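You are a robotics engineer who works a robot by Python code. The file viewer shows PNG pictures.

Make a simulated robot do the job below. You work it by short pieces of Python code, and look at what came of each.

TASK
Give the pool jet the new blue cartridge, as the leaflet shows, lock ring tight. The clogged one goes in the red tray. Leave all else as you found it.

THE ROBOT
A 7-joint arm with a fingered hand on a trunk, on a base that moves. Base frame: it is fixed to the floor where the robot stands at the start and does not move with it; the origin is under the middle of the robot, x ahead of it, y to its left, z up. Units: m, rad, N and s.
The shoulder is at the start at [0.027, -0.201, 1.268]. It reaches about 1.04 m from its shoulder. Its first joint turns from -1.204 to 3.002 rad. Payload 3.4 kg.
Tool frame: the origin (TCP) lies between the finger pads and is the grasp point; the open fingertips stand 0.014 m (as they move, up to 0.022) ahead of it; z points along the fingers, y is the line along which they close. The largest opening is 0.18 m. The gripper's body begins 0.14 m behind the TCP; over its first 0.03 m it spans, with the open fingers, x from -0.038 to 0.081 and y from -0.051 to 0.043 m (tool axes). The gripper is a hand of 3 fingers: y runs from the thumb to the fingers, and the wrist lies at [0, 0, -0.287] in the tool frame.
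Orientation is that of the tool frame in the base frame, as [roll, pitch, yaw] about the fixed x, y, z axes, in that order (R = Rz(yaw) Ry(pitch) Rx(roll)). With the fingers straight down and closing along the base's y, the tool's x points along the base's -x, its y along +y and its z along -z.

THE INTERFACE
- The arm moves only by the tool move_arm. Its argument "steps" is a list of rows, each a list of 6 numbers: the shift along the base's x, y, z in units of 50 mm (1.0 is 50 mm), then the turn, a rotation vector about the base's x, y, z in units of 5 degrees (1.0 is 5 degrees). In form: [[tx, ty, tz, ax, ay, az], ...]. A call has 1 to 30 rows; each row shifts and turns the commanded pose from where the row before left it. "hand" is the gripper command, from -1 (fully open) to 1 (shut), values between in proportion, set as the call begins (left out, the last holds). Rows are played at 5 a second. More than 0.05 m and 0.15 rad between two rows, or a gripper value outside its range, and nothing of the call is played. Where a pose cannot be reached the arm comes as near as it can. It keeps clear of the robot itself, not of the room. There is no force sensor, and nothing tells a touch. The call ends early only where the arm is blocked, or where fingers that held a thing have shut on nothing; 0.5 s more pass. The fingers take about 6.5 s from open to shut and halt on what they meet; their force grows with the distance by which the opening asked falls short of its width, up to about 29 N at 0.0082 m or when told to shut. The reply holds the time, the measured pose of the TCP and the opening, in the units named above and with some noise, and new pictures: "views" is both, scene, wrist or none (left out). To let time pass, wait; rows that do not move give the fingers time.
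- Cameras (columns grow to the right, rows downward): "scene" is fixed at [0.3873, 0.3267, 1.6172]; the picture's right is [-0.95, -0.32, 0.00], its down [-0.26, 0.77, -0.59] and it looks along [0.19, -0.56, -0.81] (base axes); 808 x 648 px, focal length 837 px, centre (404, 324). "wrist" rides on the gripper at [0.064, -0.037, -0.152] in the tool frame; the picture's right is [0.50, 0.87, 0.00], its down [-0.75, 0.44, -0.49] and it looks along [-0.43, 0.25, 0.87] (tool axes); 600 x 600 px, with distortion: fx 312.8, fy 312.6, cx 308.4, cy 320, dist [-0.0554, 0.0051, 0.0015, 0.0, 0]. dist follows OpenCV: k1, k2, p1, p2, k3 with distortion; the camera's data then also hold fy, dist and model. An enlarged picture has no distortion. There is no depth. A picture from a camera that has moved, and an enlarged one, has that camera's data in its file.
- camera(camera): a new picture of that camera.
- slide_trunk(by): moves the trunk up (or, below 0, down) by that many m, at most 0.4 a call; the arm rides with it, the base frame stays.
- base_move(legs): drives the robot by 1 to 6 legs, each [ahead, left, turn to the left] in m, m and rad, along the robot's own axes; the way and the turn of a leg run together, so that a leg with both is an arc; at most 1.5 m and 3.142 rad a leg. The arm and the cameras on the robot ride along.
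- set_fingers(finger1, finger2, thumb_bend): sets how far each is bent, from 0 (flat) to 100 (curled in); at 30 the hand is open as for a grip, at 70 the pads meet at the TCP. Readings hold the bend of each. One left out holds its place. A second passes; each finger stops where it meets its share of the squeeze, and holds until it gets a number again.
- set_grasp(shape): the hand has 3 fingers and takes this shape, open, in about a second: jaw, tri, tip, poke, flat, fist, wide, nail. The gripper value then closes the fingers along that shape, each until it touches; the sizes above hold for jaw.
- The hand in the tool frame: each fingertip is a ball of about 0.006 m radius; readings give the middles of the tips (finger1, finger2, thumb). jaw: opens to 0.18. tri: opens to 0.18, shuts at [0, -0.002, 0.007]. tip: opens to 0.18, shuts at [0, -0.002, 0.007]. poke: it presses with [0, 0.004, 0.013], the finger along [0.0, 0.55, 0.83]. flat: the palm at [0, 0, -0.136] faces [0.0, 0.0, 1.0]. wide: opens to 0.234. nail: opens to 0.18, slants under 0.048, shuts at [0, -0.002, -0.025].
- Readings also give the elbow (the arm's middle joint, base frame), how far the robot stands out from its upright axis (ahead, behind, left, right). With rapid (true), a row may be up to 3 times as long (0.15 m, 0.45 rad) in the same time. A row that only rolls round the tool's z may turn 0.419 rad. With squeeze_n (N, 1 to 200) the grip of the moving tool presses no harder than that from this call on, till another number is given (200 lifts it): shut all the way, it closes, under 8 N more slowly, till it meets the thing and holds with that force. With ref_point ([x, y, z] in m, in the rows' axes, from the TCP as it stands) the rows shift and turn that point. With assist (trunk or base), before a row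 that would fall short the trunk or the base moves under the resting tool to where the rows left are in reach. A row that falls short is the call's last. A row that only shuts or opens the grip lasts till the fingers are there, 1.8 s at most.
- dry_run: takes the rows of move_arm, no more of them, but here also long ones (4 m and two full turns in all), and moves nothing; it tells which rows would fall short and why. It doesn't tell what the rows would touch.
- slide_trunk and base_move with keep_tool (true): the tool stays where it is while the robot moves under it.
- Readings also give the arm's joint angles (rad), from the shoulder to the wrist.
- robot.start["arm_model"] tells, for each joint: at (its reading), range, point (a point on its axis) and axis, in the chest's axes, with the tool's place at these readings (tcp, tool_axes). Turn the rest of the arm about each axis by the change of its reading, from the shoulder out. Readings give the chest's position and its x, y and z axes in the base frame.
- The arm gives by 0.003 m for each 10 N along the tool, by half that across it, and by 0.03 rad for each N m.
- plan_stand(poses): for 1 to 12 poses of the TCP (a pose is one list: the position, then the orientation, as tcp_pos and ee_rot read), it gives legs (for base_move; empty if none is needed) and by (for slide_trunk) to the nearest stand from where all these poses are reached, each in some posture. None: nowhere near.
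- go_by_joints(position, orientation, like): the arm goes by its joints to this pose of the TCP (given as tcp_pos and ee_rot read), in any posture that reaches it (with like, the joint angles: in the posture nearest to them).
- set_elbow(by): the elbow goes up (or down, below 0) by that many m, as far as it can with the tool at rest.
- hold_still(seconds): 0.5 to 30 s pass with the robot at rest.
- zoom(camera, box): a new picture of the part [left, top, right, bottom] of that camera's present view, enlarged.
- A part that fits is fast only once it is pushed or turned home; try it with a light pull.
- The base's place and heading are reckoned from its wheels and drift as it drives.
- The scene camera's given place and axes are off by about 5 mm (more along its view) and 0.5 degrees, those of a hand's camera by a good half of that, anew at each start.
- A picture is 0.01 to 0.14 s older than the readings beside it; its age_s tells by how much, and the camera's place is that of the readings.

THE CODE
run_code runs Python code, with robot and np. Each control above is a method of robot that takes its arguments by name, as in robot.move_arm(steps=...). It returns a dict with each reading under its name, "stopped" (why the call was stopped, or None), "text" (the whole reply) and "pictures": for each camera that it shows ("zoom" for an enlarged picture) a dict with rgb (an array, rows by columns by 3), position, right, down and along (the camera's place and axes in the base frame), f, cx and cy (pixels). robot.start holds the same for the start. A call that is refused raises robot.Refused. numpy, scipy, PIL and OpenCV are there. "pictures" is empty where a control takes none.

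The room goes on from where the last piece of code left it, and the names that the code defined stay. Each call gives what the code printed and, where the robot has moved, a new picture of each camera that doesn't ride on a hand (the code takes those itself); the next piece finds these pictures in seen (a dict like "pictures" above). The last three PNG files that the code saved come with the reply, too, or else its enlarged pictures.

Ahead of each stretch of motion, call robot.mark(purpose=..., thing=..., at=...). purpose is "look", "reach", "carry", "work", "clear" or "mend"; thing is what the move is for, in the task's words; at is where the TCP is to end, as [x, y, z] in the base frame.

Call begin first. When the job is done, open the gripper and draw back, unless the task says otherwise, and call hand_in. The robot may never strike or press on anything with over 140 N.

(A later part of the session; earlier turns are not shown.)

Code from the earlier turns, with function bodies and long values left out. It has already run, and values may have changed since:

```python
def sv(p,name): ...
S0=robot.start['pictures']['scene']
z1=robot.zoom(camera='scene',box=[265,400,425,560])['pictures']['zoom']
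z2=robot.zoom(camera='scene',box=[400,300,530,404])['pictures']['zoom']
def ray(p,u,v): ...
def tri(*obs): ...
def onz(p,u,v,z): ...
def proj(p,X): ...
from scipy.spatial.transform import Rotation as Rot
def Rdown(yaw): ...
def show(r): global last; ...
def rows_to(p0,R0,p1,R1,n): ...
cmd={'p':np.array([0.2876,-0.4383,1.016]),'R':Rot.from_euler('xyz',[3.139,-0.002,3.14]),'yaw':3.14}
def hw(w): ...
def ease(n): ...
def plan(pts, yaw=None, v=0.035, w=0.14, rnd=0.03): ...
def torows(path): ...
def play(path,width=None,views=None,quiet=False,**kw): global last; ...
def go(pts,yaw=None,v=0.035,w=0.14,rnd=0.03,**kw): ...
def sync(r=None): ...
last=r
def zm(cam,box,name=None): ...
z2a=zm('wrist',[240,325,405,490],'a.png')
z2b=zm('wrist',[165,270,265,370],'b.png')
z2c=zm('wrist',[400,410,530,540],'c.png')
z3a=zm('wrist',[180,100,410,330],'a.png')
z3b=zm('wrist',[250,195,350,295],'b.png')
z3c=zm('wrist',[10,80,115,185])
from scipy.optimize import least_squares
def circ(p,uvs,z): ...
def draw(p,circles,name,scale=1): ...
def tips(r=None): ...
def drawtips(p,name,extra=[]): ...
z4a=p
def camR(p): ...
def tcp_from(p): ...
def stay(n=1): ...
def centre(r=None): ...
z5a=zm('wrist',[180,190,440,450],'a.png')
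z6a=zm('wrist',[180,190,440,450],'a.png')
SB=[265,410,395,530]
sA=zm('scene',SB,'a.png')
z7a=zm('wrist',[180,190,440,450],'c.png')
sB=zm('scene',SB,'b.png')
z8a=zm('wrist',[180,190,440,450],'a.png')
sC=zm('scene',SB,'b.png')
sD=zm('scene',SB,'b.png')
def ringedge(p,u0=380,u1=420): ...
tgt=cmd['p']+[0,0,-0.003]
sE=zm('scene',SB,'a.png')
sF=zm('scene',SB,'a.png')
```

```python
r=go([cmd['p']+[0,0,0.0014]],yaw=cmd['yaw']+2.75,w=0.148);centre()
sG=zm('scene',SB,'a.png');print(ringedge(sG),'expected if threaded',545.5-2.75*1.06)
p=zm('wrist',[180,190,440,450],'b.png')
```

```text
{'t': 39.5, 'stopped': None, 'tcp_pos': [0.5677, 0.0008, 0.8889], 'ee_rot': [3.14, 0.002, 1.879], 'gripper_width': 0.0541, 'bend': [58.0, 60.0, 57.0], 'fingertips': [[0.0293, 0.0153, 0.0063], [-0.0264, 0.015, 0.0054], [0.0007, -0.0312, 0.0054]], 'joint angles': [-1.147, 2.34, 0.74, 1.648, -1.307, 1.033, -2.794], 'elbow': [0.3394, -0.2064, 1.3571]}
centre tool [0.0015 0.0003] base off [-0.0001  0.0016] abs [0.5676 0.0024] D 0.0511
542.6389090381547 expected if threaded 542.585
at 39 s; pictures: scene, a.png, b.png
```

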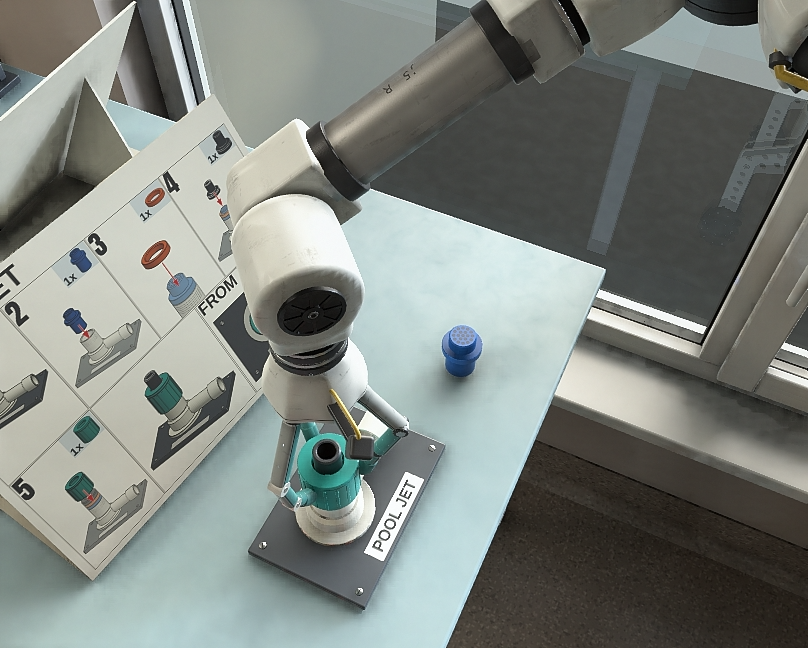

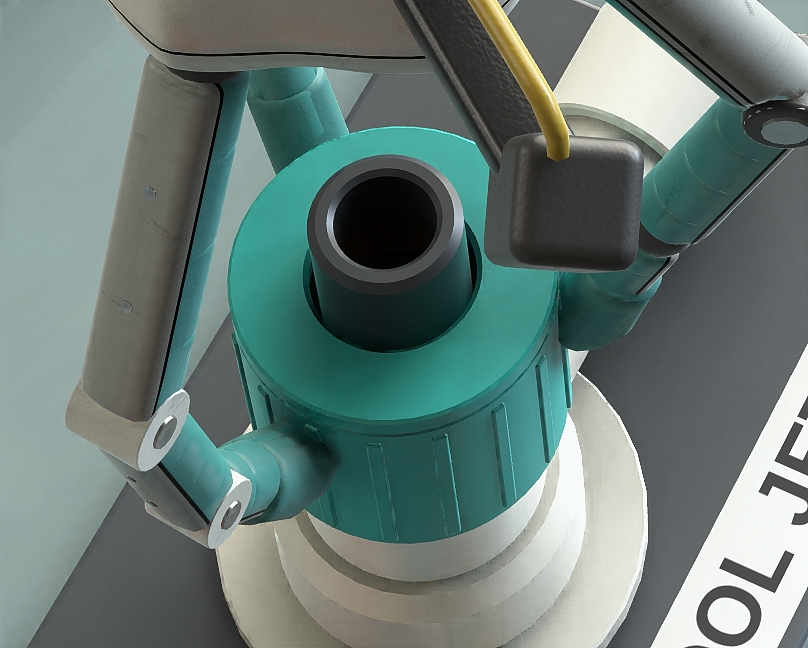

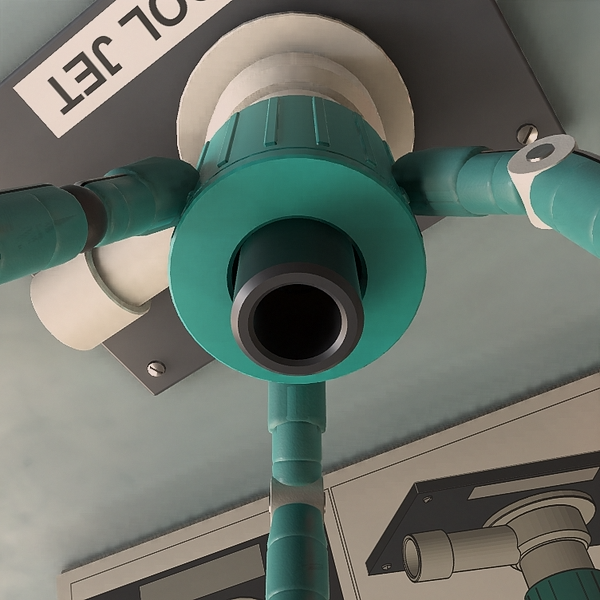

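```python
def regrip(yaw,dz,wopen=0.072,wshut=0.04):
    tgt=cmd['p']+[0,0,dz]
    play([(tgt,cmd['yaw'])]*4,width=wopen,quiet=True)
    go([cmd['p']],yaw=yaw,w=0.40,quiet=True)
    play(stay(1),width=wshut);centre()
regrip(2.564,-0.002)
e0=542.64;y0=cmd['yaw']
r=go([cmd['p']+[0,0,0.0014+0.002]],yaw=cmd['yaw']+2.85,w=0.148);centre()
sH=zm('scene',SB,'a.png');print(ringedge(sH),'expected if threaded',e0-2.85*1.06)
p=zm('wrist',[180,190,440,450],'b.png')
```

```text
{'t': 45.8, 'stopped': None, 'tcp_pos': [0.5669, 0.0011, 0.8898], 'ee_rot': [3.136, 0.002, 2.562], 'gripper_width': 0.0516, 'bend': [58.0, 59.0, 58.0], 'fingertips': [[0.0274, 0.0179, 0.0073], [-0.0258, 0.016, 0.0066], [0.0005, -0.0294, 0.0055]], 'joint angles': [-0.97, 2.519, 0.38, 1.67, -1.023, 0.789, 2.679], 'elbow': [0.3521, -0.1615, 1.42]}
centre tool [0.0014 0.0014] base off [-0.0004  0.0019] abs [0.5665 0.003 ] D 0.0496
{'t': 50.7, 'stopped': None, 'tcp_pos': [0.5677, 0.0045, 0.8922], 'ee_rot': [3.138, 0.009, -0.876], 'gripper_width': 0.0521, 'bend': [59.0, 59.0, 58.0], 'fingertips': [[0.028, 0.016, 0.0069], [-0.0264, 0.015, 0.0069], [-0.0002, -0.0295, 0.0058]], 'joint angles': [-1.114, 2.368, 0.677, 1.639, -1.244, 1.002, -0.072], 'elbow': [0.3422, -0.2006, 1.3653]}
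centre tool [0.0011 0.0012] base off [-0.0002 -0.0016] abs [0.5675 0.0029] D 0.0495
539.5192520775623 expected if threaded 539.619
at 51 s; pictures: scene, a.png, b.png
```

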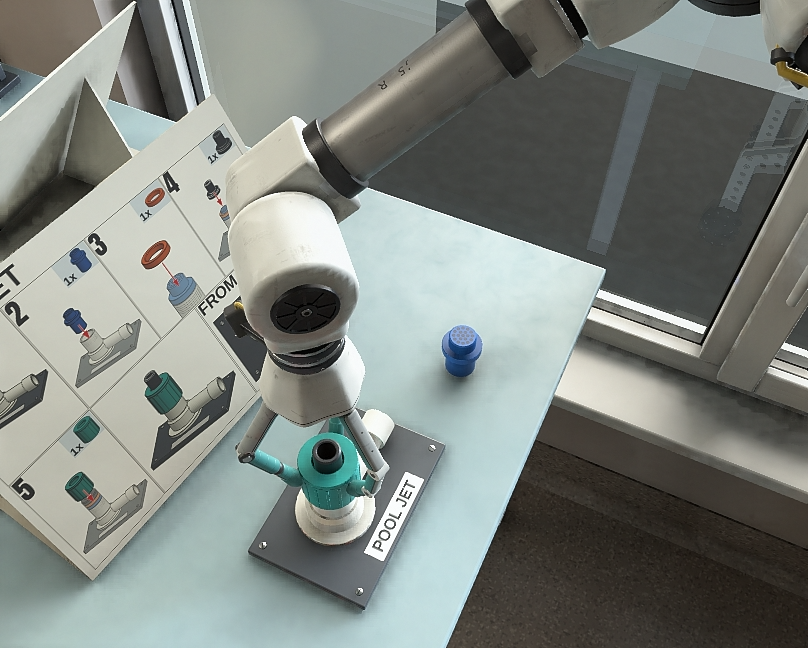

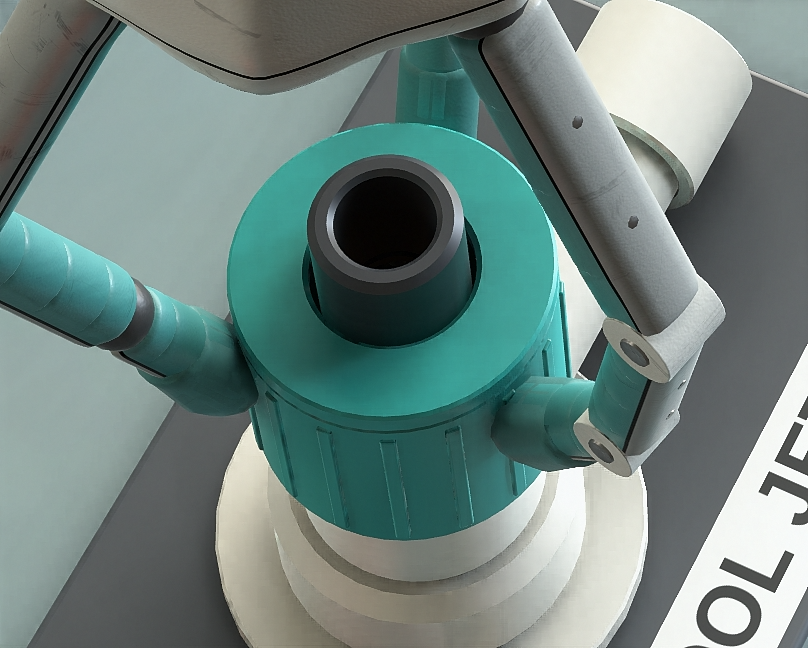

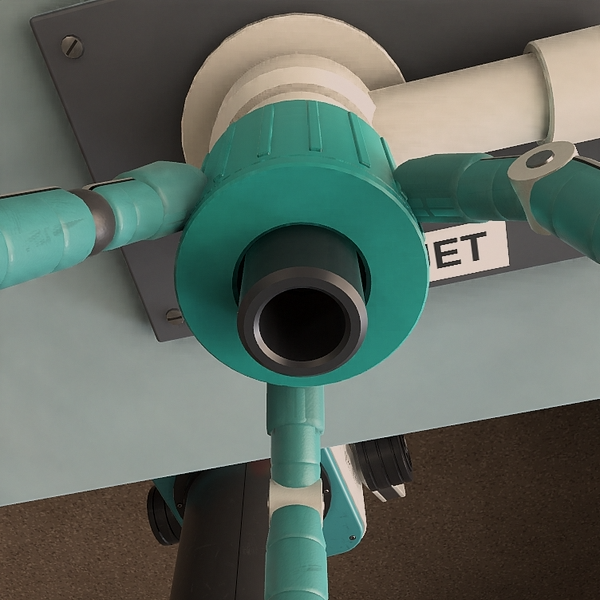

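```python
r=go([cmd['p']+[0,0,0.0014]],yaw=cmd['yaw']+2.75,w=0.148);centre()
sI=zm('scene',SB,'a.png');print(ringedge(sI),'expected if threaded',539.52-2.75*1.06)
p=zm('wrist',[180,190,440,450],'b.png');print(cmd['p'])
```

```text
{'t': 55.6, 'stopped': None, 'tcp_pos': [0.5686, 0.0018, 0.8926], 'ee_rot': [3.141, 0.0, 1.873], 'gripper_width': 0.0529, 'bend': [59.0, 60.0, 58.0], 'fingertips': [[0.0276, 0.0146, 0.0065], [-0.0264, 0.0142, 0.0053], [0.0005, -0.0315, 0.0055]], 'joint angles': [-1.147, 2.335, 0.75, 1.649, -1.309, 1.045, -2.787], 'elbow': [0.3383, -0.2112, 1.3557]}
centre tool [ 0.0007 -0.0006] base off [-0.0008  0.0005] abs [0.5678 0.0023] D 0.0498
536.5904748118124 expected if threaded 536.605
[0.5667 0.0041 0.8938]
at 56 s; pictures: scene, a.png, b.png
```

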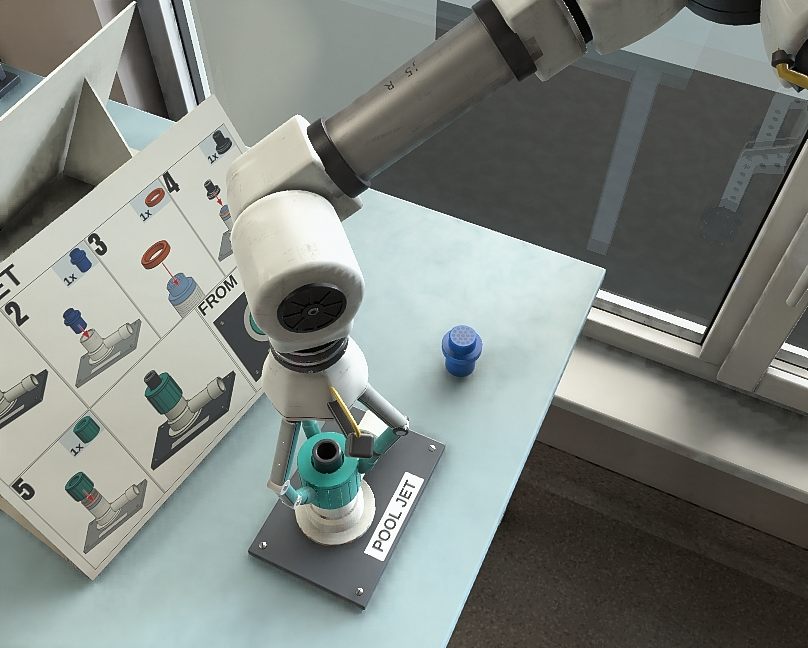

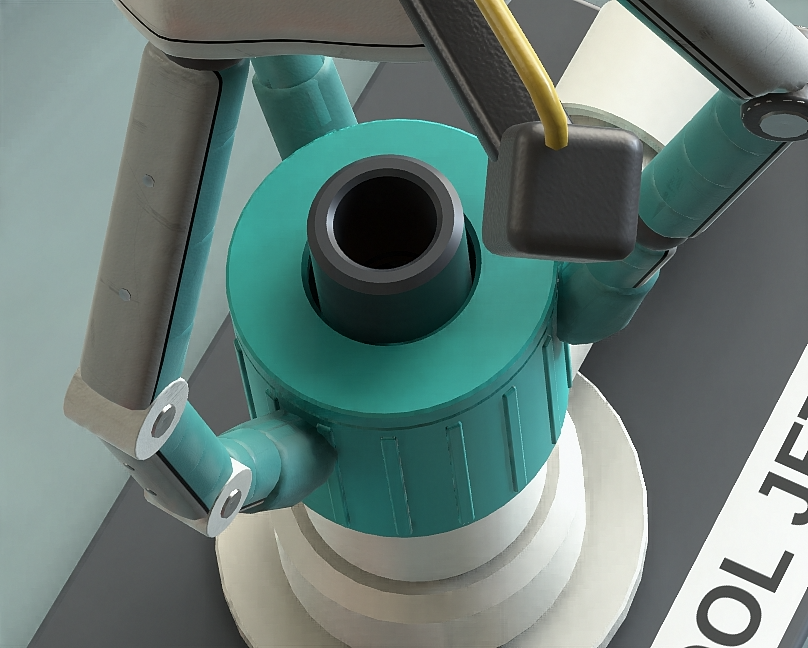

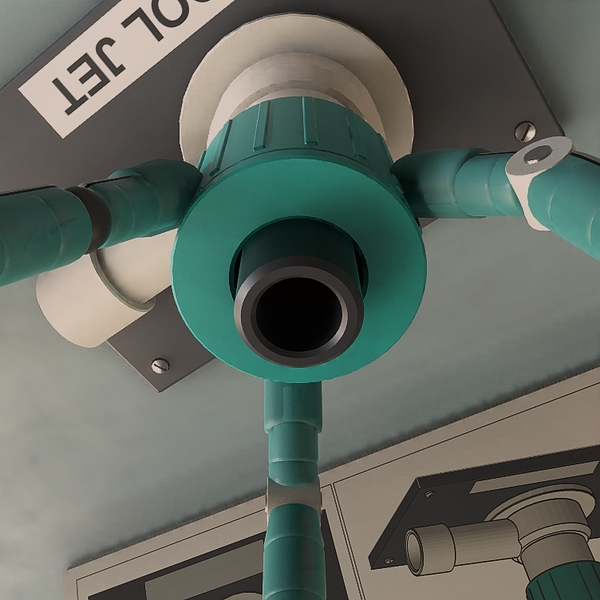

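```python
regrip(2.564,-0.002)
r=go([cmd['p']+[0,0,0.0014+0.002]],yaw=cmd['yaw']+2.85,w=0.148);centre()
sJ=zm('scene',SB,'a.png');print(ringedge(sJ),'expected if threaded',536.59-2.85*1.07)
p=zm('wrist',[180,190,440,450],'b.png')
```

```text
{'t': 62.1, 'stopped': None, 'tcp_pos': [0.5689, 0.0028, 0.8928], 'ee_rot': [3.133, 0.001, 2.558], 'gripper_width': 0.0537, 'bend': [58.0, 60.0, 58.0], 'fingertips': [[0.0281, 0.017, 0.0074], [-0.0263, 0.0149, 0.0057], [0.0001, -0.0302, 0.0063]], 'joint angles': [-0.967, 2.512, 0.391, 1.669, -1.028, 0.801, 2.686], 'elbow': [0.348, -0.1583, 1.4172]}
centre tool [0.0015 0.0009] base off [-0.0007  0.0016] abs [0.5682 0.0044] D 0.0502
{'t': 67.0, 'stopped': None, 'tcp_pos': [0.5679, 0.0036, 0.8983], 'ee_rot': [3.131, 0.008, -0.878], 'gripper_width': 0.0537, 'bend': [58.0, 60.0, 58.0], 'fingertips': [[0.0281, 0.017, 0.0074], [-0.0249, 0.0159, 0.0062], [-0.0003, -0.0299, 0.0058]], 'joint angles': [-1.107, 2.365, 0.686, 1.639, -1.246, 1.019, -0.068], 'elbow': [0.3384, -0.2016, 1.3675]}
centre tool [0.0019 0.0008] base off [ 0.0006 -0.002 ] abs [0.5685 0.0016] D 0.0496
514.2377877596857 expected if threaded 533.5405000000001
at 67 s; pictures: scene, a.png, b.png
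```

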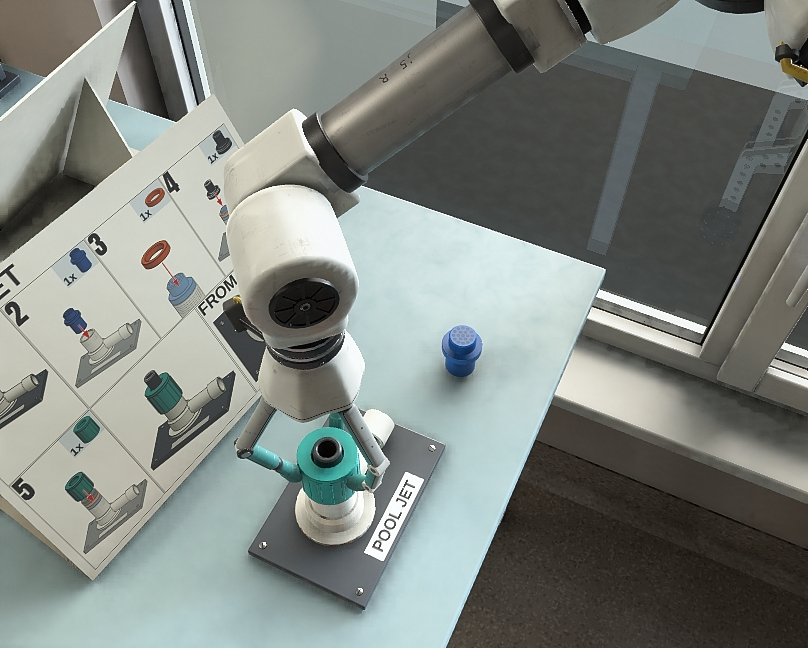

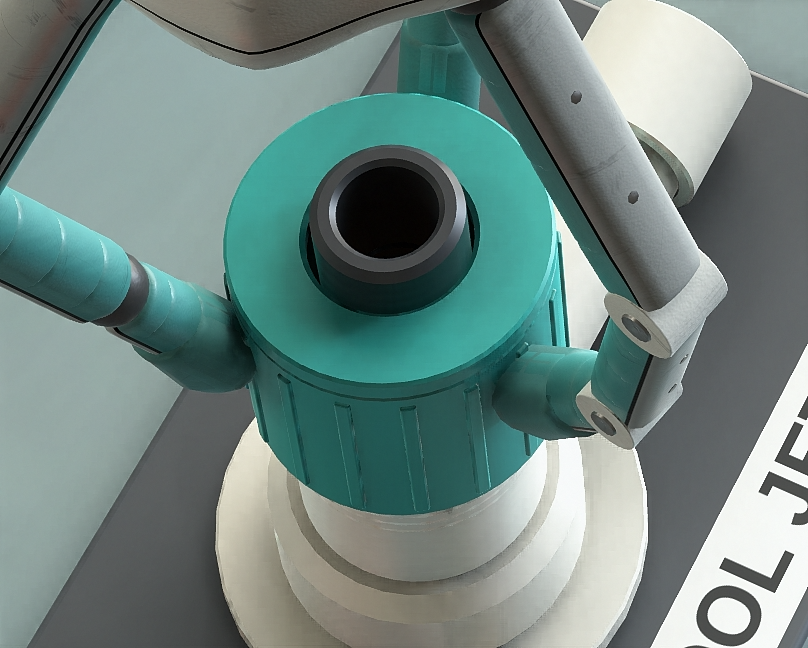

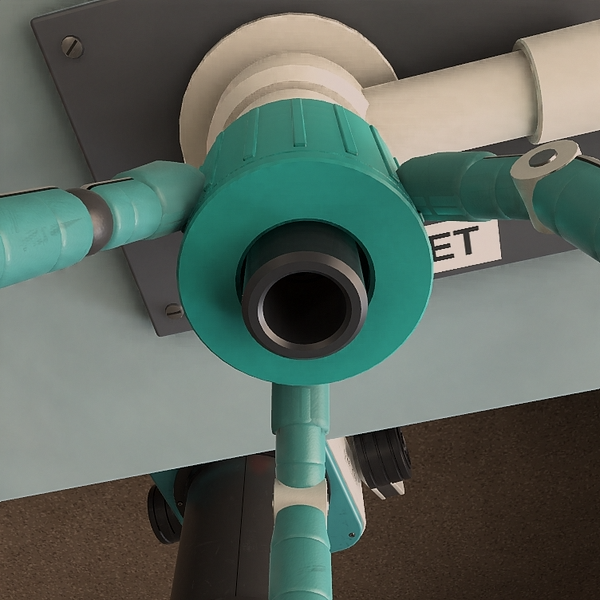

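```python
cmd['R']=Rot.from_euler('xyz',[np.pi-0.004,0.005,cmd['yaw']])
robot.mark(purpose='carry',thing='lock ring',at=[0.51,0.15,0.816])
c=cmd['p']+[-0.0008,0.0025,0.001]
r=go([c,[c[0],c[1],0.968]],v=0.009,rnd=0.003);centre()
sK=zm('scene',[255,380,405,530],'a.png')
p=zm('wrist',[180,150,440,410],'b.png');zR=p
for z in [0.834,0.838,0.842]: print('ctop',z,onz(z2,391,222,z))
for z in [0.775,0.78,0.785]: print('cbot',z,circ(z2,[(283,418),(310,458),(372,478),(435,458),(465,415)],z),circ(z3c,[(480,258),(512,305),(523,360),(510,410),(480,431)],z))
for z in [0.815,0.82,0.825]: print('cflange',z,circ(z2,[(261,275),(512,275),(385,378),(290,205),(490,215),(300,350),(470,350)],z))
```

```text
{'t': 69.5, 'stopped': None, 'tcp_pos': [0.5674, 0.0054, 0.9707], 'ee_rot': [3.141, 0.006, -0.877], 'gripper_width': 0.0534, 'bend': [58.0, 60.0, 58.0], 'fingertips': [[0.0281, 0.017, 0.0074], [-0.0258, 0.0163, 0.006], [-0.0003, -0.0299, 0.0058]], 'joint angles': [-0.977, 2.334, 0.716, 1.676, -1.197, 1.141, -0.079], 'elbow': [0.3168, -0.2104, 1.3953]}
centre tool [0.0014 0.0011] base off [-0.     -0.0018] abs [0.5674 0.0036] D 0.0502
ctop 0.834 [ 0.4999 -0.2203  0.834 ]
ctop 0.838 [ 0.4993 -0.2175  0.838 ]
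ctop 0.842 [ 0.4987 -0.2147  0.842 ]
cbot 0.775 [ 0.5002 -0.22    0.0361  0.0002] [ 0.4947 -0.2267  0.0385  0.0001]
cbot 0.78 [ 0.4995 -0.2167  0.0359  0.0002] [ 0.4947 -0.2235  0.038   0.0001]
cbot 0.785 [ 0.4988 -0.2135  0.0357  0.0002] [ 0.4946 -0.2203  0.0374  0.0001]
cflange 0.815 [ 0.5003 -0.2222  0.0473  0.0004]
cflange 0.82 [ 0.4996 -0.2188  0.047   0.0004]
cflange 0.825 [ 0.4989 -0.2154  0.0467  0.0004]
at 70 s; pictures: scene, a.png, b.png
```

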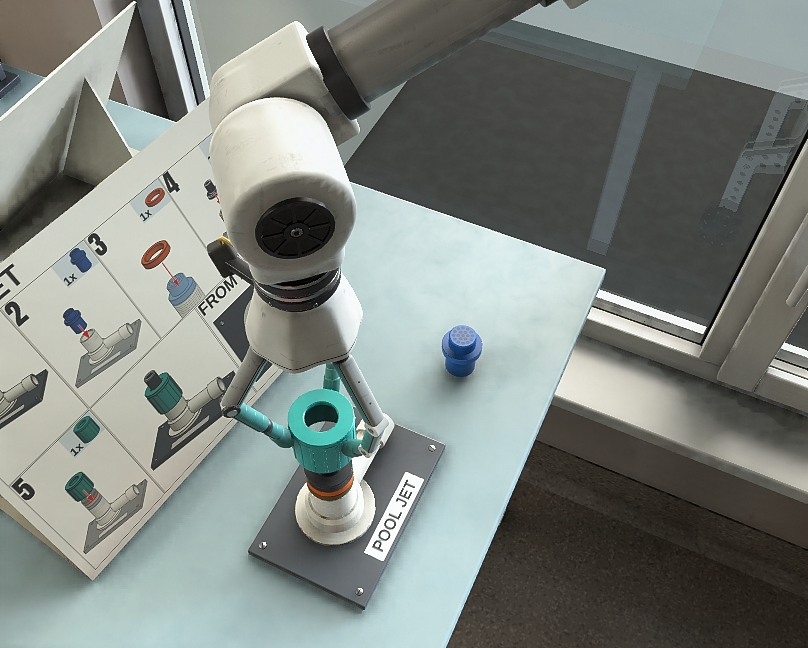

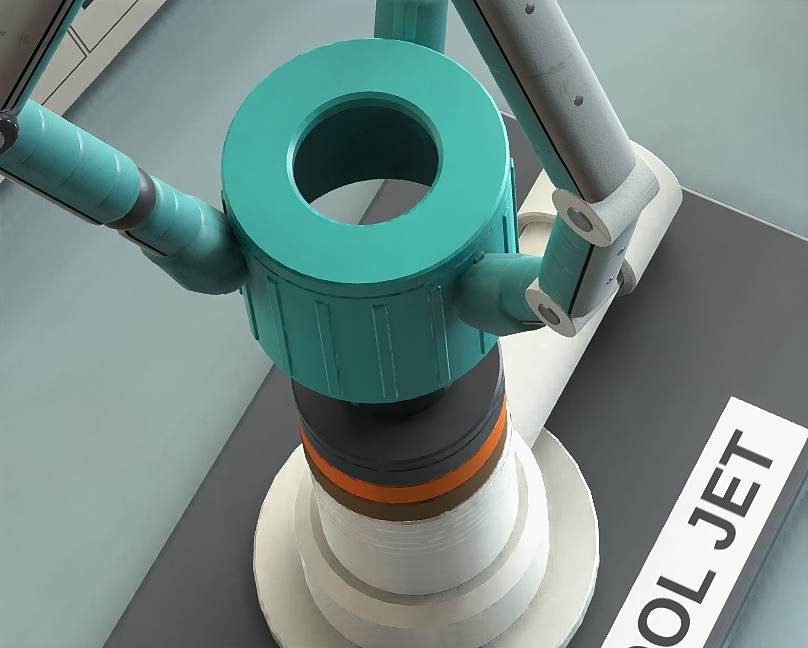

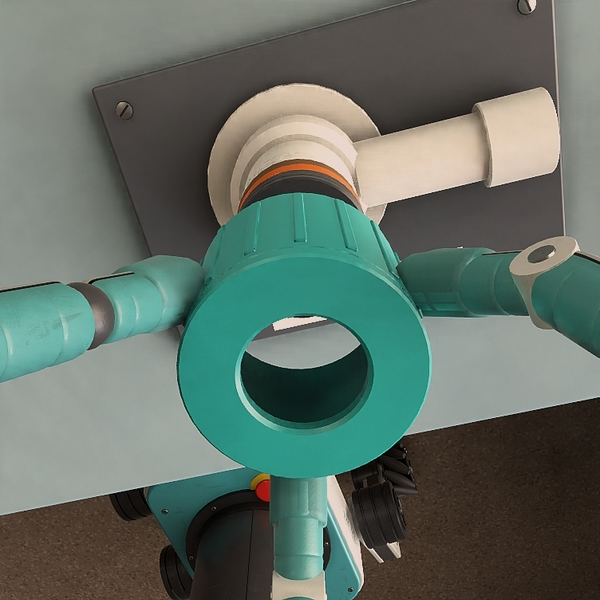

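```python
views=[(z2a,{'A':(76,243),'B':(222,79),'D':(534,268),'N':(355,544)},0),(z2b,{'K':(290.5,370)},0),
(z3a,{'B':(65,109),'D':(520,214),'C':(444,473)},1),(z3b,{'N':(295.5,437)},1),(z3c,{'K':(186,313)},1),
(z4a,{'A':(33,282),'C':(483,249),'N':(299,335)},2),(z5a,{'A':(33,286),'C':(485,251),'N':(301,340)},3),
(z7a,{'C':(65,47),'D':(171,323),'N':(298,337)},4),(z8a,{'C':(531,135),'A':(156,373),'N':(298,329)},5),(zR,{'C':(124,110),'A':(527,5)},6),(z6a,{'N':(306,335)},7)]
sviews=[(z1,{'A':(396,42),'B':(756,193),'C':(71,588),'N':(330,204)}),(S0,{'D':(360,591)}),(z2,{'K':(391,222)})]
names=list('ABCDNK');X0=np.array([[0.606,-0.108,0.787],[0.494,-0.097,0.787],[0.628,0.065,0.787],[0.513,0.077,0.787],[0.568,0.003,0.919],[0.497,-0.219,0.838]])
def adj(p,c,n=np.zeros(6)):
    R=camR(p);q=dict(p)
    q['position']=p['position']+R@c[:3]+n[:3]
    R2=Rot.from_rotvec(n[3:]).as_matrix()@R@Rot.from_rotvec(c[3:]).as_matrix()
    q['right'],q['down'],q['along']=R2.T;return q
NV=8
def res(x):
    cw,cs=x[:6],x[6:12];X=x[12:30].reshape(6,3);N=x[30:].reshape(NV,6);o=[]
    for p,obs,i in views:
        q=adj(p,cw,N[i])
        for k,uv in obs.items(): o+=list((proj(q,X[names.index(k)])[0]-uv)/1.2)
    for p,obs in sviews:
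        q=adj(p,cs)
        for k,uv in obs.items(): o+=list((proj(q,X[names.index(k)])[0]-uv)/1.2)
    o+=list(cw/[.002,.002,.003,.004,.004,.004])+list(cs/[.005,.005,.007,.008,.008,.008])+list((N/[.0007,.0007,.0007,.002,.002,.002]).ravel())
    o+=list((X[:4,2]-X[:4,2].mean())/0.0002)+list((X[4,:2]-[0.5678,0.003])/0.0006)
    return np.array(o)
s=least_squares(res,np.r_[np.zeros(12),X0.ravel(),np.zeros(NV*6)],x_scale=0.001)
CW,CS=s.x[:6],s.x[6:12];print(2*s.cost,len(s.fun)-len(s.x),CW,CS);print(s.x[12:30].reshape(6,3))
print(np.sqrt(np.diag(np.linalg.inv(s.jac.T@s.jac)))[:30])
w_=lambda p:adj(p,CW);s_=lambda p:adj(p,CS)
def fitz(p,uvs,xy):
    f=least_squares(lambda z:circ(p,uvs,z[0])[:2]-xy,[0.85],x_scale=0.01);return np.r_[f.x,circ(p,uvs,f.x[0])]
XN=s.x[24:27];XK=s.x[27:30]
print('cart bottom',fitz(s_(z2),[(283,418),(310,458),(372,478),(435,458),(465,415)],XK[:2]),fitz(adj(z3c,CW,s.x[36:42]),[(480,258),(512,305),(523,360),(510,410),(480,431)],XK[:2]))
print('cart flange top',fitz(s_(z2),[(261,275),(512,275),(385,378),(290,205),(490,215),(300,350),(470,350)],XK[:2]))
print('ring top',fitz(s_(z1),[(214,255),(338,146),(463,258),(338,368)],XN[:2]),'bottom',fitz(s_(z1),[(262,422),(300,447),(350,457),(400,447),(440,415)],XN[:2]))
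```

```text
23.269274580352118 50 [ 0.0001 -0.0016 -0.0019 -0.0006  0.0022  0.0022] [ 0.0014  0.0016 -0.0045  0.0049  0.0041 -0.0014]
[[ 0.6018 -0.1108  0.792 ]
 [ 0.4916 -0.0976  0.7921]
 [ 0.6229  0.0647  0.792 ]
 [ 0.5123  0.0776  0.792 ]
 [ 0.5673  0.0025  0.92  ]
 [ 0.4943 -0.2195  0.8433]]
[0.0005 0.0013 0.0022 0.0018 0.0017 0.0025 0.0024 0.0026 0.0034 0.0026
 0.0027 0.0028 0.0005 0.0006 0.0028 0.0006 0.0006 0.0028 0.0005 0.0005
 0.0028 0.0005 0.0006 0.0028 0.0003 0.0003 0.0026 0.0008 0.0008 0.0027]
cart bottom [ 0.7843  0.4944 -0.2195  0.0359  0.0002] [ 0.7842  0.4933 -0.2195  0.0375  0.0001]
cart flange top [ 0.827   0.4942 -0.2195  0.047   0.0004]
ring top [0.8947 0.5671 0.0024 0.0586 0.0002] bottom [0.8431 0.5672 0.0024 0.057  0.0002]
at 70 s; pictures: none, as the robot has not moved
```

```python
RP=np.array([0.51,0.15])
robot.mark(purpose='carry',thing='lock ring',at=[*RP,0.823])
def chain(*segs):
    save=dict(cmd);path=[]
    for sg in segs:
        pp=plan(**sg);path+=pp;cmd['p'],cmd['yaw']=pp[-1]
    cmd.update(save);return path
def land(pts,yaw=None,v=0.03,slow=0.012,rnd=0.04,w=0.14):
    # flowing path whose last `slow` metres are taken gently
    e=np.array(pts[-1],float);path=plan(list(pts[:-1])+[e+[0,0,slow]],yaw,v,w,rnd)
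    y=path[-1][1];n=int(np.ceil(slow/0.004))
    return path+[(e+[0,0,slow*(1-(i+1)/n)],y) for i in range(n)]
r=play(land([[*RP,0.968],[*RP,0.8225]],yaw=4.3),views='wrist');centre()
W5=r['pictures']['wrist'];sv(W5,'a.png')
p=zm('scene',[240,500,420,648],'b.png')
```

```text
{'t': 71.8, 'stopped': None, 'tcp_pos': [0.5117, 0.1492, 0.913], 'ee_rot': [-3.14, 0.004, -1.682], 'gripper_width': 0.0538, 'bend': [58.0, 60.0, 58.0], 'fingertips': [[0.0281, 0.017, 0.0074], [-0.0247, 0.0161, 0.0066], [-0.0003, -0.0299, 0.0058]], 'joint angles': [-1.159, 2.564, 0.869, 1.822, -1.346, 1.038, 1.182], 'elbow': [0.3848, -0.1382, 1.3788]}
centre tool [0.002  0.0008] base off [-0.001  -0.0019] abs [0.5107 0.1473] D 0.0495
at 72 s; pictures: scene, a.png, b.png
```

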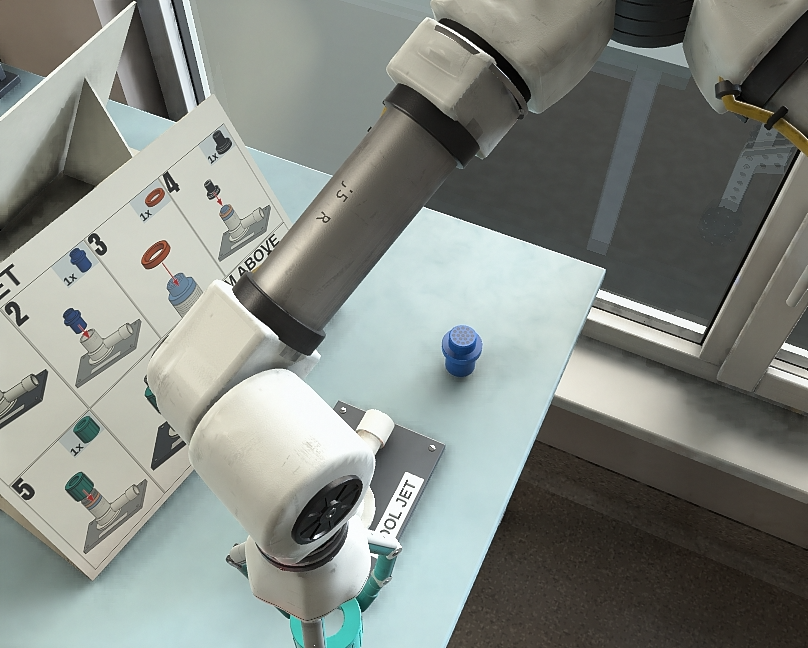

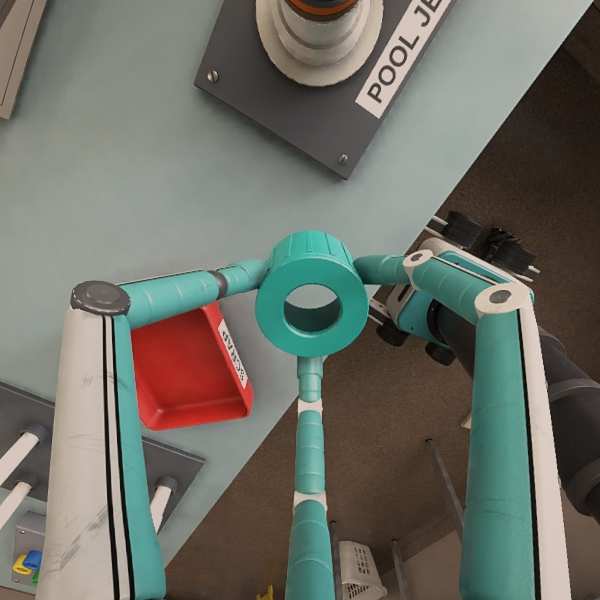

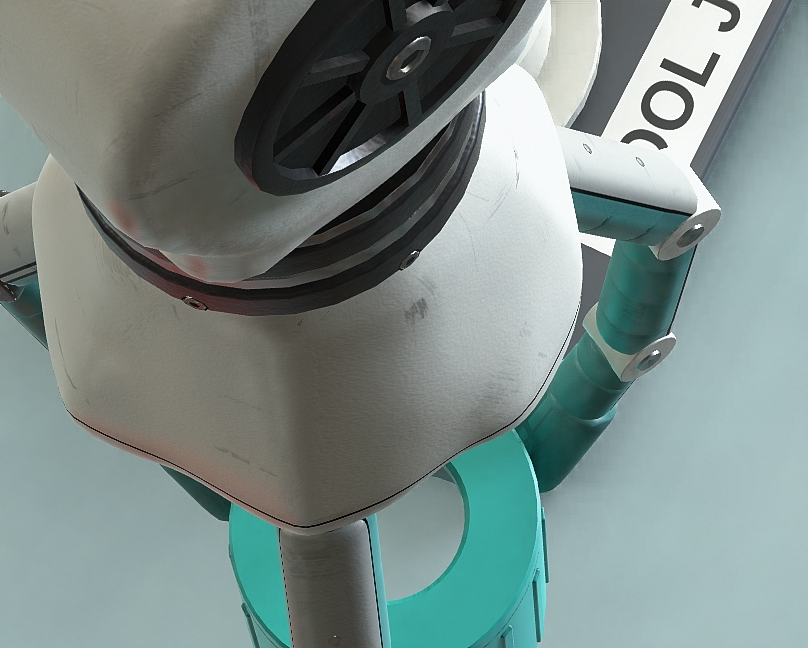

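```python
print(r['text'])
z5t=zm('wrist',[110,280,280,450],'a.png')
cmd['yaw']=4.6;sync();print(cmd['p'],cmd['yaw'])
print(robot.dry_run(steps=torows(land([[*RP,0.8225]],yaw=4.5)))['text'])
print(robot.dry_run(steps=torows(plan([[0.55,0.32,0.913],[0.55,0.32,0.84]],yaw=4.5)))['text'])
```

```text
t: 71.8
tcp_pos: [0.5117, 0.1492, 0.913]
ee_rot: [-3.14, 0.004, -1.682]
gripper_width: 0.0538
shape: jaw
bend: [58.0, 60.0, 58.0]
fingertips: [[0.0281, 0.017, 0.0074], [-0.0247, 0.0161, 0.0066], [-0.0003, -0.0299, 0.0058]]
joint angles: [-1.159, 2.564, 0.869, 1.822, -1.346, 1.038, 1.182]
elbow: [0.3848, -0.1382, 1.3788]
out of reach, approached as far as the arm can: row 9 (row 9: joint 1, 2 at its end (1 is at the shoulder); short by 0.026 m and 0.105 rad)
joints allow a turn about the tool's z of: [1.745, -4.189]
trunk travel left (down, up): [-0.374, 0.168]
robot x, y, heading: [0.0434, 0.253, -0.002]
stands out: [0.582, 0.283, 0.271, 0.479]
chest position: [0.0535, 0.2515, 1.2687]
chest axes: [[0.9996, -0.0014, -0.0272], [0.0015, 1.0, 0.0036], [0.0272, -0.0036, 0.9996]]
[0.5117 0.1492 0.913 ] 4.601185307179586
would fall short: row 1, 2, 3, 4, 6 (row 1: joint 1, 2 at its end (1 is at the shoulder); short by 0.008 m and 0.017 rad; another posture of the arm reaches the last pose; with assist the robot looks for a place from which the rows are in reach)
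fingertips at the last pose, as now bent (base frame): [[0.487, 0.126, 0.815], [0.499, 0.177, 0.816], [0.539, 0.143, 0.816]]
would fall short: row 1, 2, 3, 4, 5, 6, 7, 8, 9, 10 (row 1: joint 1, 2 at its end (1 is at the shoulder); short by 0.008 m and 0.0 rad; another posture of the arm reaches the last pose; with assist the robot looks for a place from which the rows are in reach)
fingertips at the last pose, as now bent (base frame): [[0.527, 0.296, 0.833], [0.54, 0.347, 0.833], [0.579, 0.313, 0.834]]
at 72 s; pictures: scene, a.png
```

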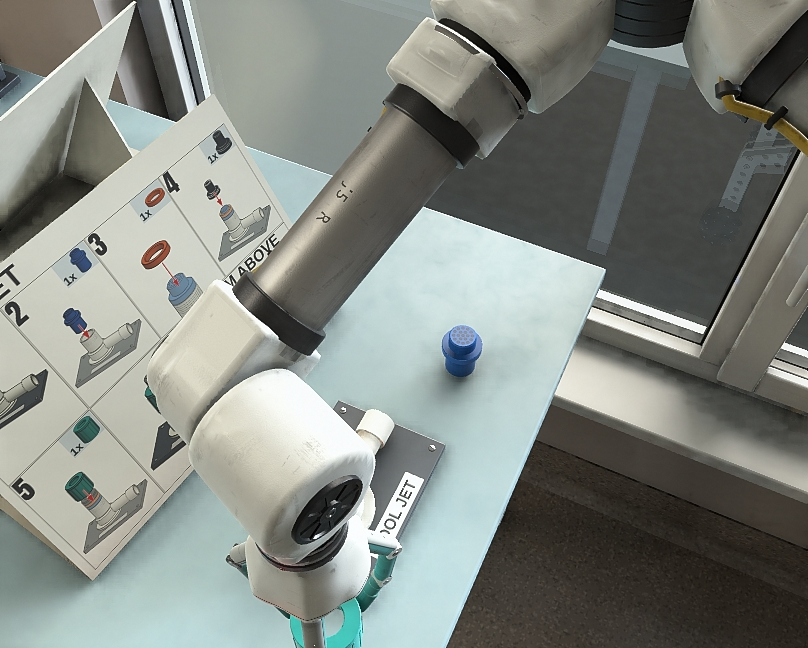

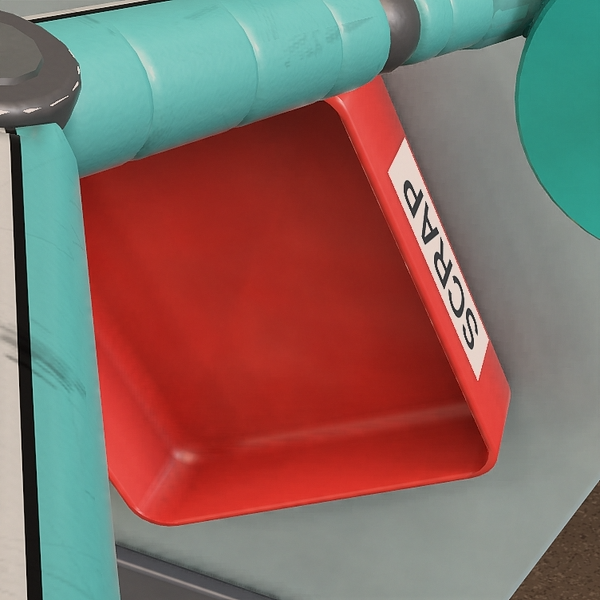

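```python
AM=robot.start['arm_model']
def fk(q):
    p=np.array(AM['tcp']);R=np.array(AM['tool_axes']).T;el=np.array(AM['point'][3])
    for i in range(6,-1,-1):
        a=np.array(AM['axis'][i]);a/=np.linalg.norm(a);o=np.array(AM['point'][i])
        M=Rot.from_rotvec(a*(q[i]-AM['at'][i])).as_matrix();p=o+M@(p-o);R=M@R
        if i<3: el=o+M@(el-o)
    return p,R,el
CA=np.array(last['chest axes']).T;CH=np.array(last['chest position'])
p,R,el=fk(last['joint angles']);print(CH+CA@p,CH+CA@el)
rng=np.array(AM['range'])
def best(P,dch):
    tp=CA.T@(np.array(P)-CH-dch);tz=CA.T@np.array([0,0,-1.]);out=[]
    q=np.array(last['joint angles'])
    for q2 in [2.55,2.45,2.35,2.25]:
        def f(x):
            qq=np.r_[x[0],q2,x[1:],0];p,R,_=fk(qq);return np.r_[p-tp,0.3*(R[:,2]-tz)]
        s_1=least_squares(f,np.r_[q[0],q[2:6]])
        if s_1.cost<1e-8: out.append((round(min(s_1.x[0]+1.152,2.566-q2),2),round(s_1.x[0],2),q2))
    return max(out) if out else None
print('rim',tri((w_(z2c),160,242),(w_(z5t),330,99)))
for z in [0.82,0.83]:
    print([onz(w_(z5t),*uv,z) for uv in [(330,99),(492,472),(148,522)]],onz(w_(z2c),136,405,z))
for dy in [0,0.17,0.22]:
  for dz in [-0.09,-0.13,-0.18]:
    print(dy,dz,[tuple(map(float,best(P,np.array([0,dy,dz])) or ())) for P in [(0.51,0.15,0.82),(0.51,0.15,0.97),(0.568,0.003,0.87),(0.568,0.003,0.98),(0.495,-0.22,0.82),(0.6,-0.2,0.795),(0.58,0.3,0.84),(0.58,0.3,0.93)]])
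```

```text
[0.511  0.1552 0.9152] [ 0.3905 -0.1323  1.3766]
rim (array([0.5803, 0.2357, 0.8158]), [0.0013172505953322772, 0.0013172505953323993])
[array([0.5789, 0.2343, 0.82  ]), array([0.4977, 0.3475, 0.82  ]), array([0.5963, 0.416 , 0.82  ])] [0.6719 0.2986 0.82  ]
[array([0.5774, 0.228 , 0.83  ]), array([0.4994, 0.3366, 0.83  ]), array([0.5941, 0.4024, 0.83  ])] [0.6602 0.2838 0.83  ]
0 -0.09 [(-0.02, -1.17, 2.55), (0.11, -1.04, 2.45), (0.19, -0.96, 2.35), (0.22, -0.76, 2.35), (0.32, -0.6, 2.25), (0.19, -0.96, 2.35), (), ()]
0 -0.13 [(0.02, -1.07, 2.55), (0.12, -0.99, 2.45), (0.22, -0.88, 2.35), (0.24, -0.91, 2.25), (0.32, -0.49, 2.25), (0.23, -0.92, 2.25), (), ()]
0 -0.18 [(0.02, -0.95, 2.55), (0.12, -0.96, 2.45), (0.22, -0.79, 2.35), (0.23, -0.92, 2.25), (0.32, -0.37, 2.25), (0.32, -0.81, 2.25), (), ()]
0.17 -0.09 [(0.22, -0.86, 2.35), (0.32, -0.61, 2.25), (0.32, -0.74, 2.25), (0.32, -0.55, 2.25), (0.32, -0.71, 2.25), (0.05, -1.1, 2.45), (-0.05, -1.2, 2.55), (0.02, -1.02, 2.55)]
0.17 -0.13 [(0.31, -0.84, 2.25), (0.32, -0.55, 2.25), (0.32, -0.66, 2.25), (0.32, -0.51, 2.25), (0.32, -0.6, 2.25), (0.15, -1.01, 2.35), (0.02, -1.11, 2.55), (0.02, -0.95, 2.55)]
0.17 -0.18 [(0.32, -0.72, 2.25), (0.32, -0.5, 2.25), (0.32, -0.58, 2.25), (0.32, -0.47, 2.25), (0.32, -0.49, 2.25), (0.23, -0.92, 2.25), (0.02, -1.02, 2.55), (0.02, -0.89, 2.55)]
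0.22 -0.09 [(0.32, -0.82, 2.25), (0.32, -0.48, 2.25), (0.32, -0.71, 2.25), (0.32, -0.52, 2.25), (0.32, -0.82, 2.25), (-0.09, -1.24, 2.35), (0.02, -1.04, 2.55), (0.12, -0.99, 2.45)]
0.22 -0.13 [(0.32, -0.71, 2.25), (0.32, -0.42, 2.25), (0.32, -0.63, 2.25), (0.32, -0.48, 2.25), (0.32, -0.71, 2.25), (0.01, -1.14, 2.35), (0.07, -1.09, 2.45), (0.12, -0.93, 2.45)]
0.22 -0.18 [(0.32, -0.59, 2.25), (0.32, -0.37, 2.25), (0.32, -0.55, 2.25), (0.32, -0.44, 2.25), (0.32, -0.59, 2.25), (0.12, -1.03, 2.35), (0.12, -0.99, 2.45), (0.12, -0.87, 2.45)]
at 72 s; pictures: none, as the robot has not moved
```

```python
print(onz(W5,430,440,0))
robot.mark(purpose='carry',thing='lock ring',at=[*RP,0.823])
r=robot.base_move(legs=[[0.02,0.21,0.0]],keep_tool=True);show(r)
if not r['stopped']:
    r=robot.slide_trunk(by=-0.16,keep_tool=True);show(r)
print(r['text'])
W6=robot.camera(camera='wrist')['pictures']['wrist'];sv(W6,'a.png')
z6p=zm('wrist',[180,0,400,220],'b.png')
```

```text
[-0.5456  1.0332  0.    ]
{'t': 76.6, 'stopped': None, 'tcp_pos': [0.5134, 0.1519, 0.912], 'ee_rot': [-3.14, 0.006, -1.682], 'gripper_width': 0.0534, 'bend': [58.0, 60.0, 58.0], 'fingertips': [[0.0281, 0.017, 0.0074], [-0.0248, 0.015, 0.0056], [0.0005, -0.0306, 0.0061]], 'joint angles': [-0.995, 2.053, 0.682, 1.874, -1.44, 1.129, 0.757], 'elbow': [0.2689, -0.0651, 1.3525]}
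{'t': 79.6, 'stopped': None, 'tcp_pos': [0.5128, 0.1515, 0.9134], 'ee_rot': [-3.138, 0.006, -1.682], 'gripper_width': 0.0534, 'bend': [59.0, 60.0, 58.0], 'fingertips': [[0.0269, 0.0168, 0.0072], [-0.0258, 0.015, 0.0058], [0.0005, -0.0306, 0.0061]], 'joint angles': [-0.548, 1.909, 0.833, 1.998, -1.309, 1.538, 0.773], 'elbow': [0.2489, -0.0878, 1.2047]}
t: 79.6
tcp_pos: [0.5128, 0.1515, 0.9134]
ee_rot: [-3.138, 0.006, -1.682]
gripper_width: 0.0534
shape: jaw
bend: [59.0, 60.0, 58.0]
fingertips: [[0.0269, 0.0168, 0.0072], [-0.0258, 0.015, 0.0058], [0.0005, -0.0306, 0.0061]]
joint angles: [-0.548, 1.909, 0.833, 1.998, -1.309, 1.538, 0.773]
elbow: [0.2489, -0.0878, 1.2047]
trunk travel left (down, up): [-0.215, 0.327]
robot x, y, heading: [0.0675, 0.4675, -0.004]
stands out: [0.536, 0.283, 0.269, 0.644]
chest position: [0.1205, 0.4621, 1.1095]
chest axes: [[0.9852, -0.0019, -0.1713], [0.0029, 1.0, 0.0056], [0.1713, -0.0061, 0.9852]]
at 80 s; pictures: scene, a.png, b.png
```

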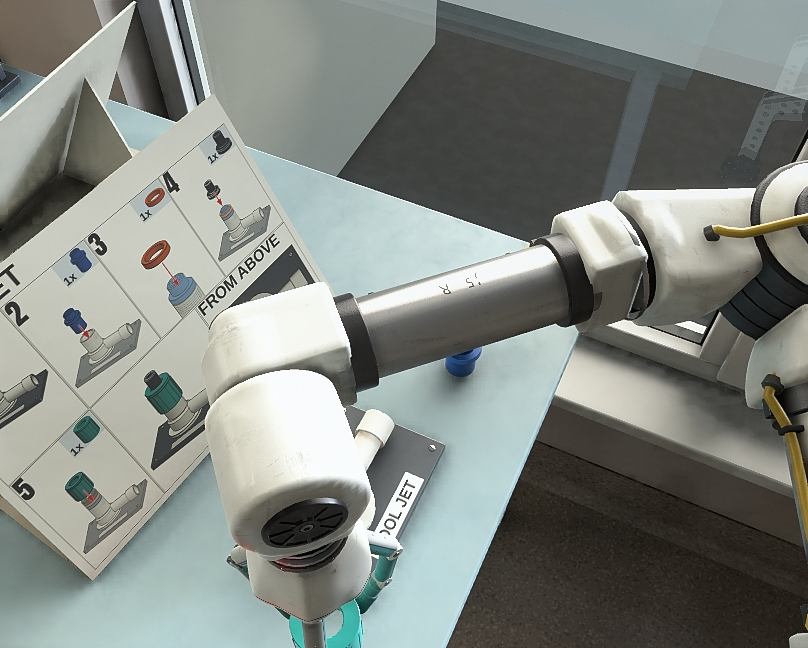

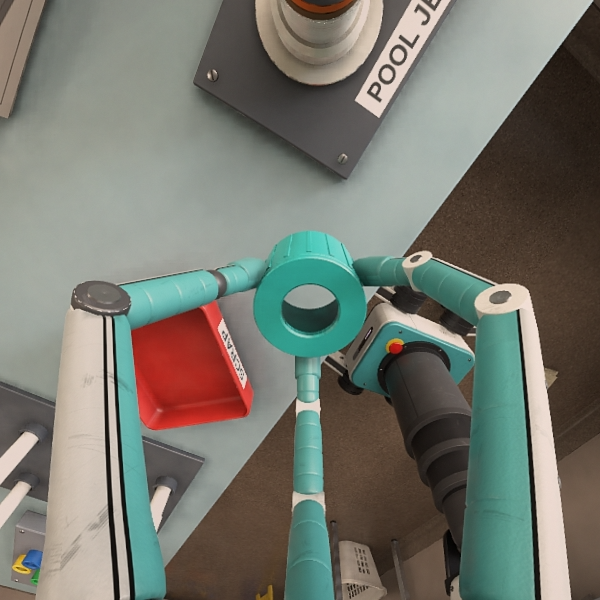

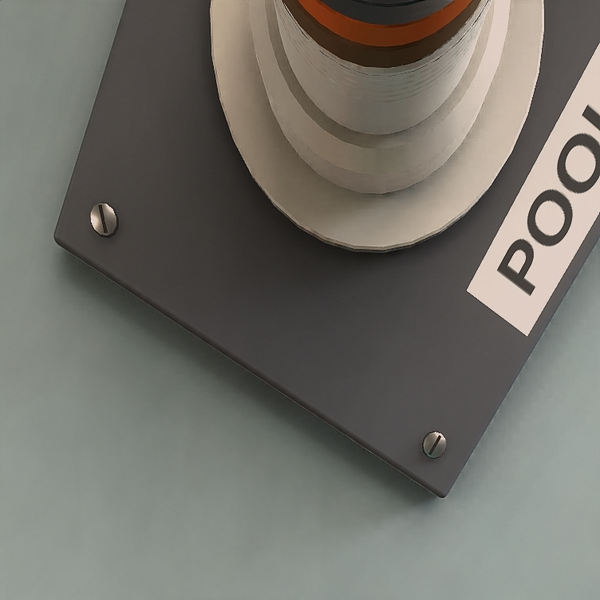

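```python
sync();cmd['p']=np.array([0.513,0.1517,0.9127]);cmd['R']=Rot.from_euler('xyz',[np.pi+0.002,0.005,cmd['yaw']])
print(onz(w_(z6p),104,218,0.792),onz(w_(z6p),434,444,0.792))
RP=np.array([0.513,0.152])
def dry(pts):
    print(robot.dry_run(steps=torows([(np.array(p[:3]),p[3]) for p in pts]))['text'])
dry([(*RP,0.82,4.6),(*RP,0.96,4.6),(0.568,0.005,0.96,3.4),(0.568,0.005,0.87,3.4),(0.568,0.005,0.96,3.4),(0.6,-0.2,0.96,3.4),(0.6,-0.2,0.795,3.4),(0.6,-0.2,0.9,3.4),(0.495,-0.22,0.9,3.4),(0.495,-0.22,0.83,3.4),(0.568,0.005,0.96,3.4),(0.588,0.328,0.94,3.8),(0.588,0.328,0.84,3.8)])
r=play(land([[*RP,0.8235]],v=0.025),views='wrist');centre()
p=zm('wrist',[180,150,440,410],'a.png');zRdown=p
p=zm('scene',[240,500,420,648],'b.png')
```

```text
[0.6247 0.0664 0.792 ] [0.5142 0.0799 0.792 ]
every row is in reach
fingertips at the last pose, as now bent (base frame): [[0.556, 0.325, 0.833], [0.599, 0.355, 0.834], [0.607, 0.303, 0.834]]
{'t': 81.6, 'stopped': None, 'tcp_pos': [0.5119, 0.1543, 0.8238], 'ee_rot': [-3.14, 0.006, -1.682], 'gripper_width': 0.0537, 'bend': [59.0, 60.0, 58.0], 'fingertips': [[0.0281, 0.0167, 0.006], [-0.0258, 0.015, 0.0058], [0.0005, -0.0306, 0.0061]], 'joint angles': [-0.677, 1.908, 0.745, 2.032, -1.433, 1.354, 0.799], 'elbow': [0.2611, -0.0895, 1.1878]}
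centre tool [0.0016 0.0004] base off [-0.0006 -0.0016] abs [0.5113 0.1527] D 0.0501
at 82 s; pictures: scene, a.png, b.png
```

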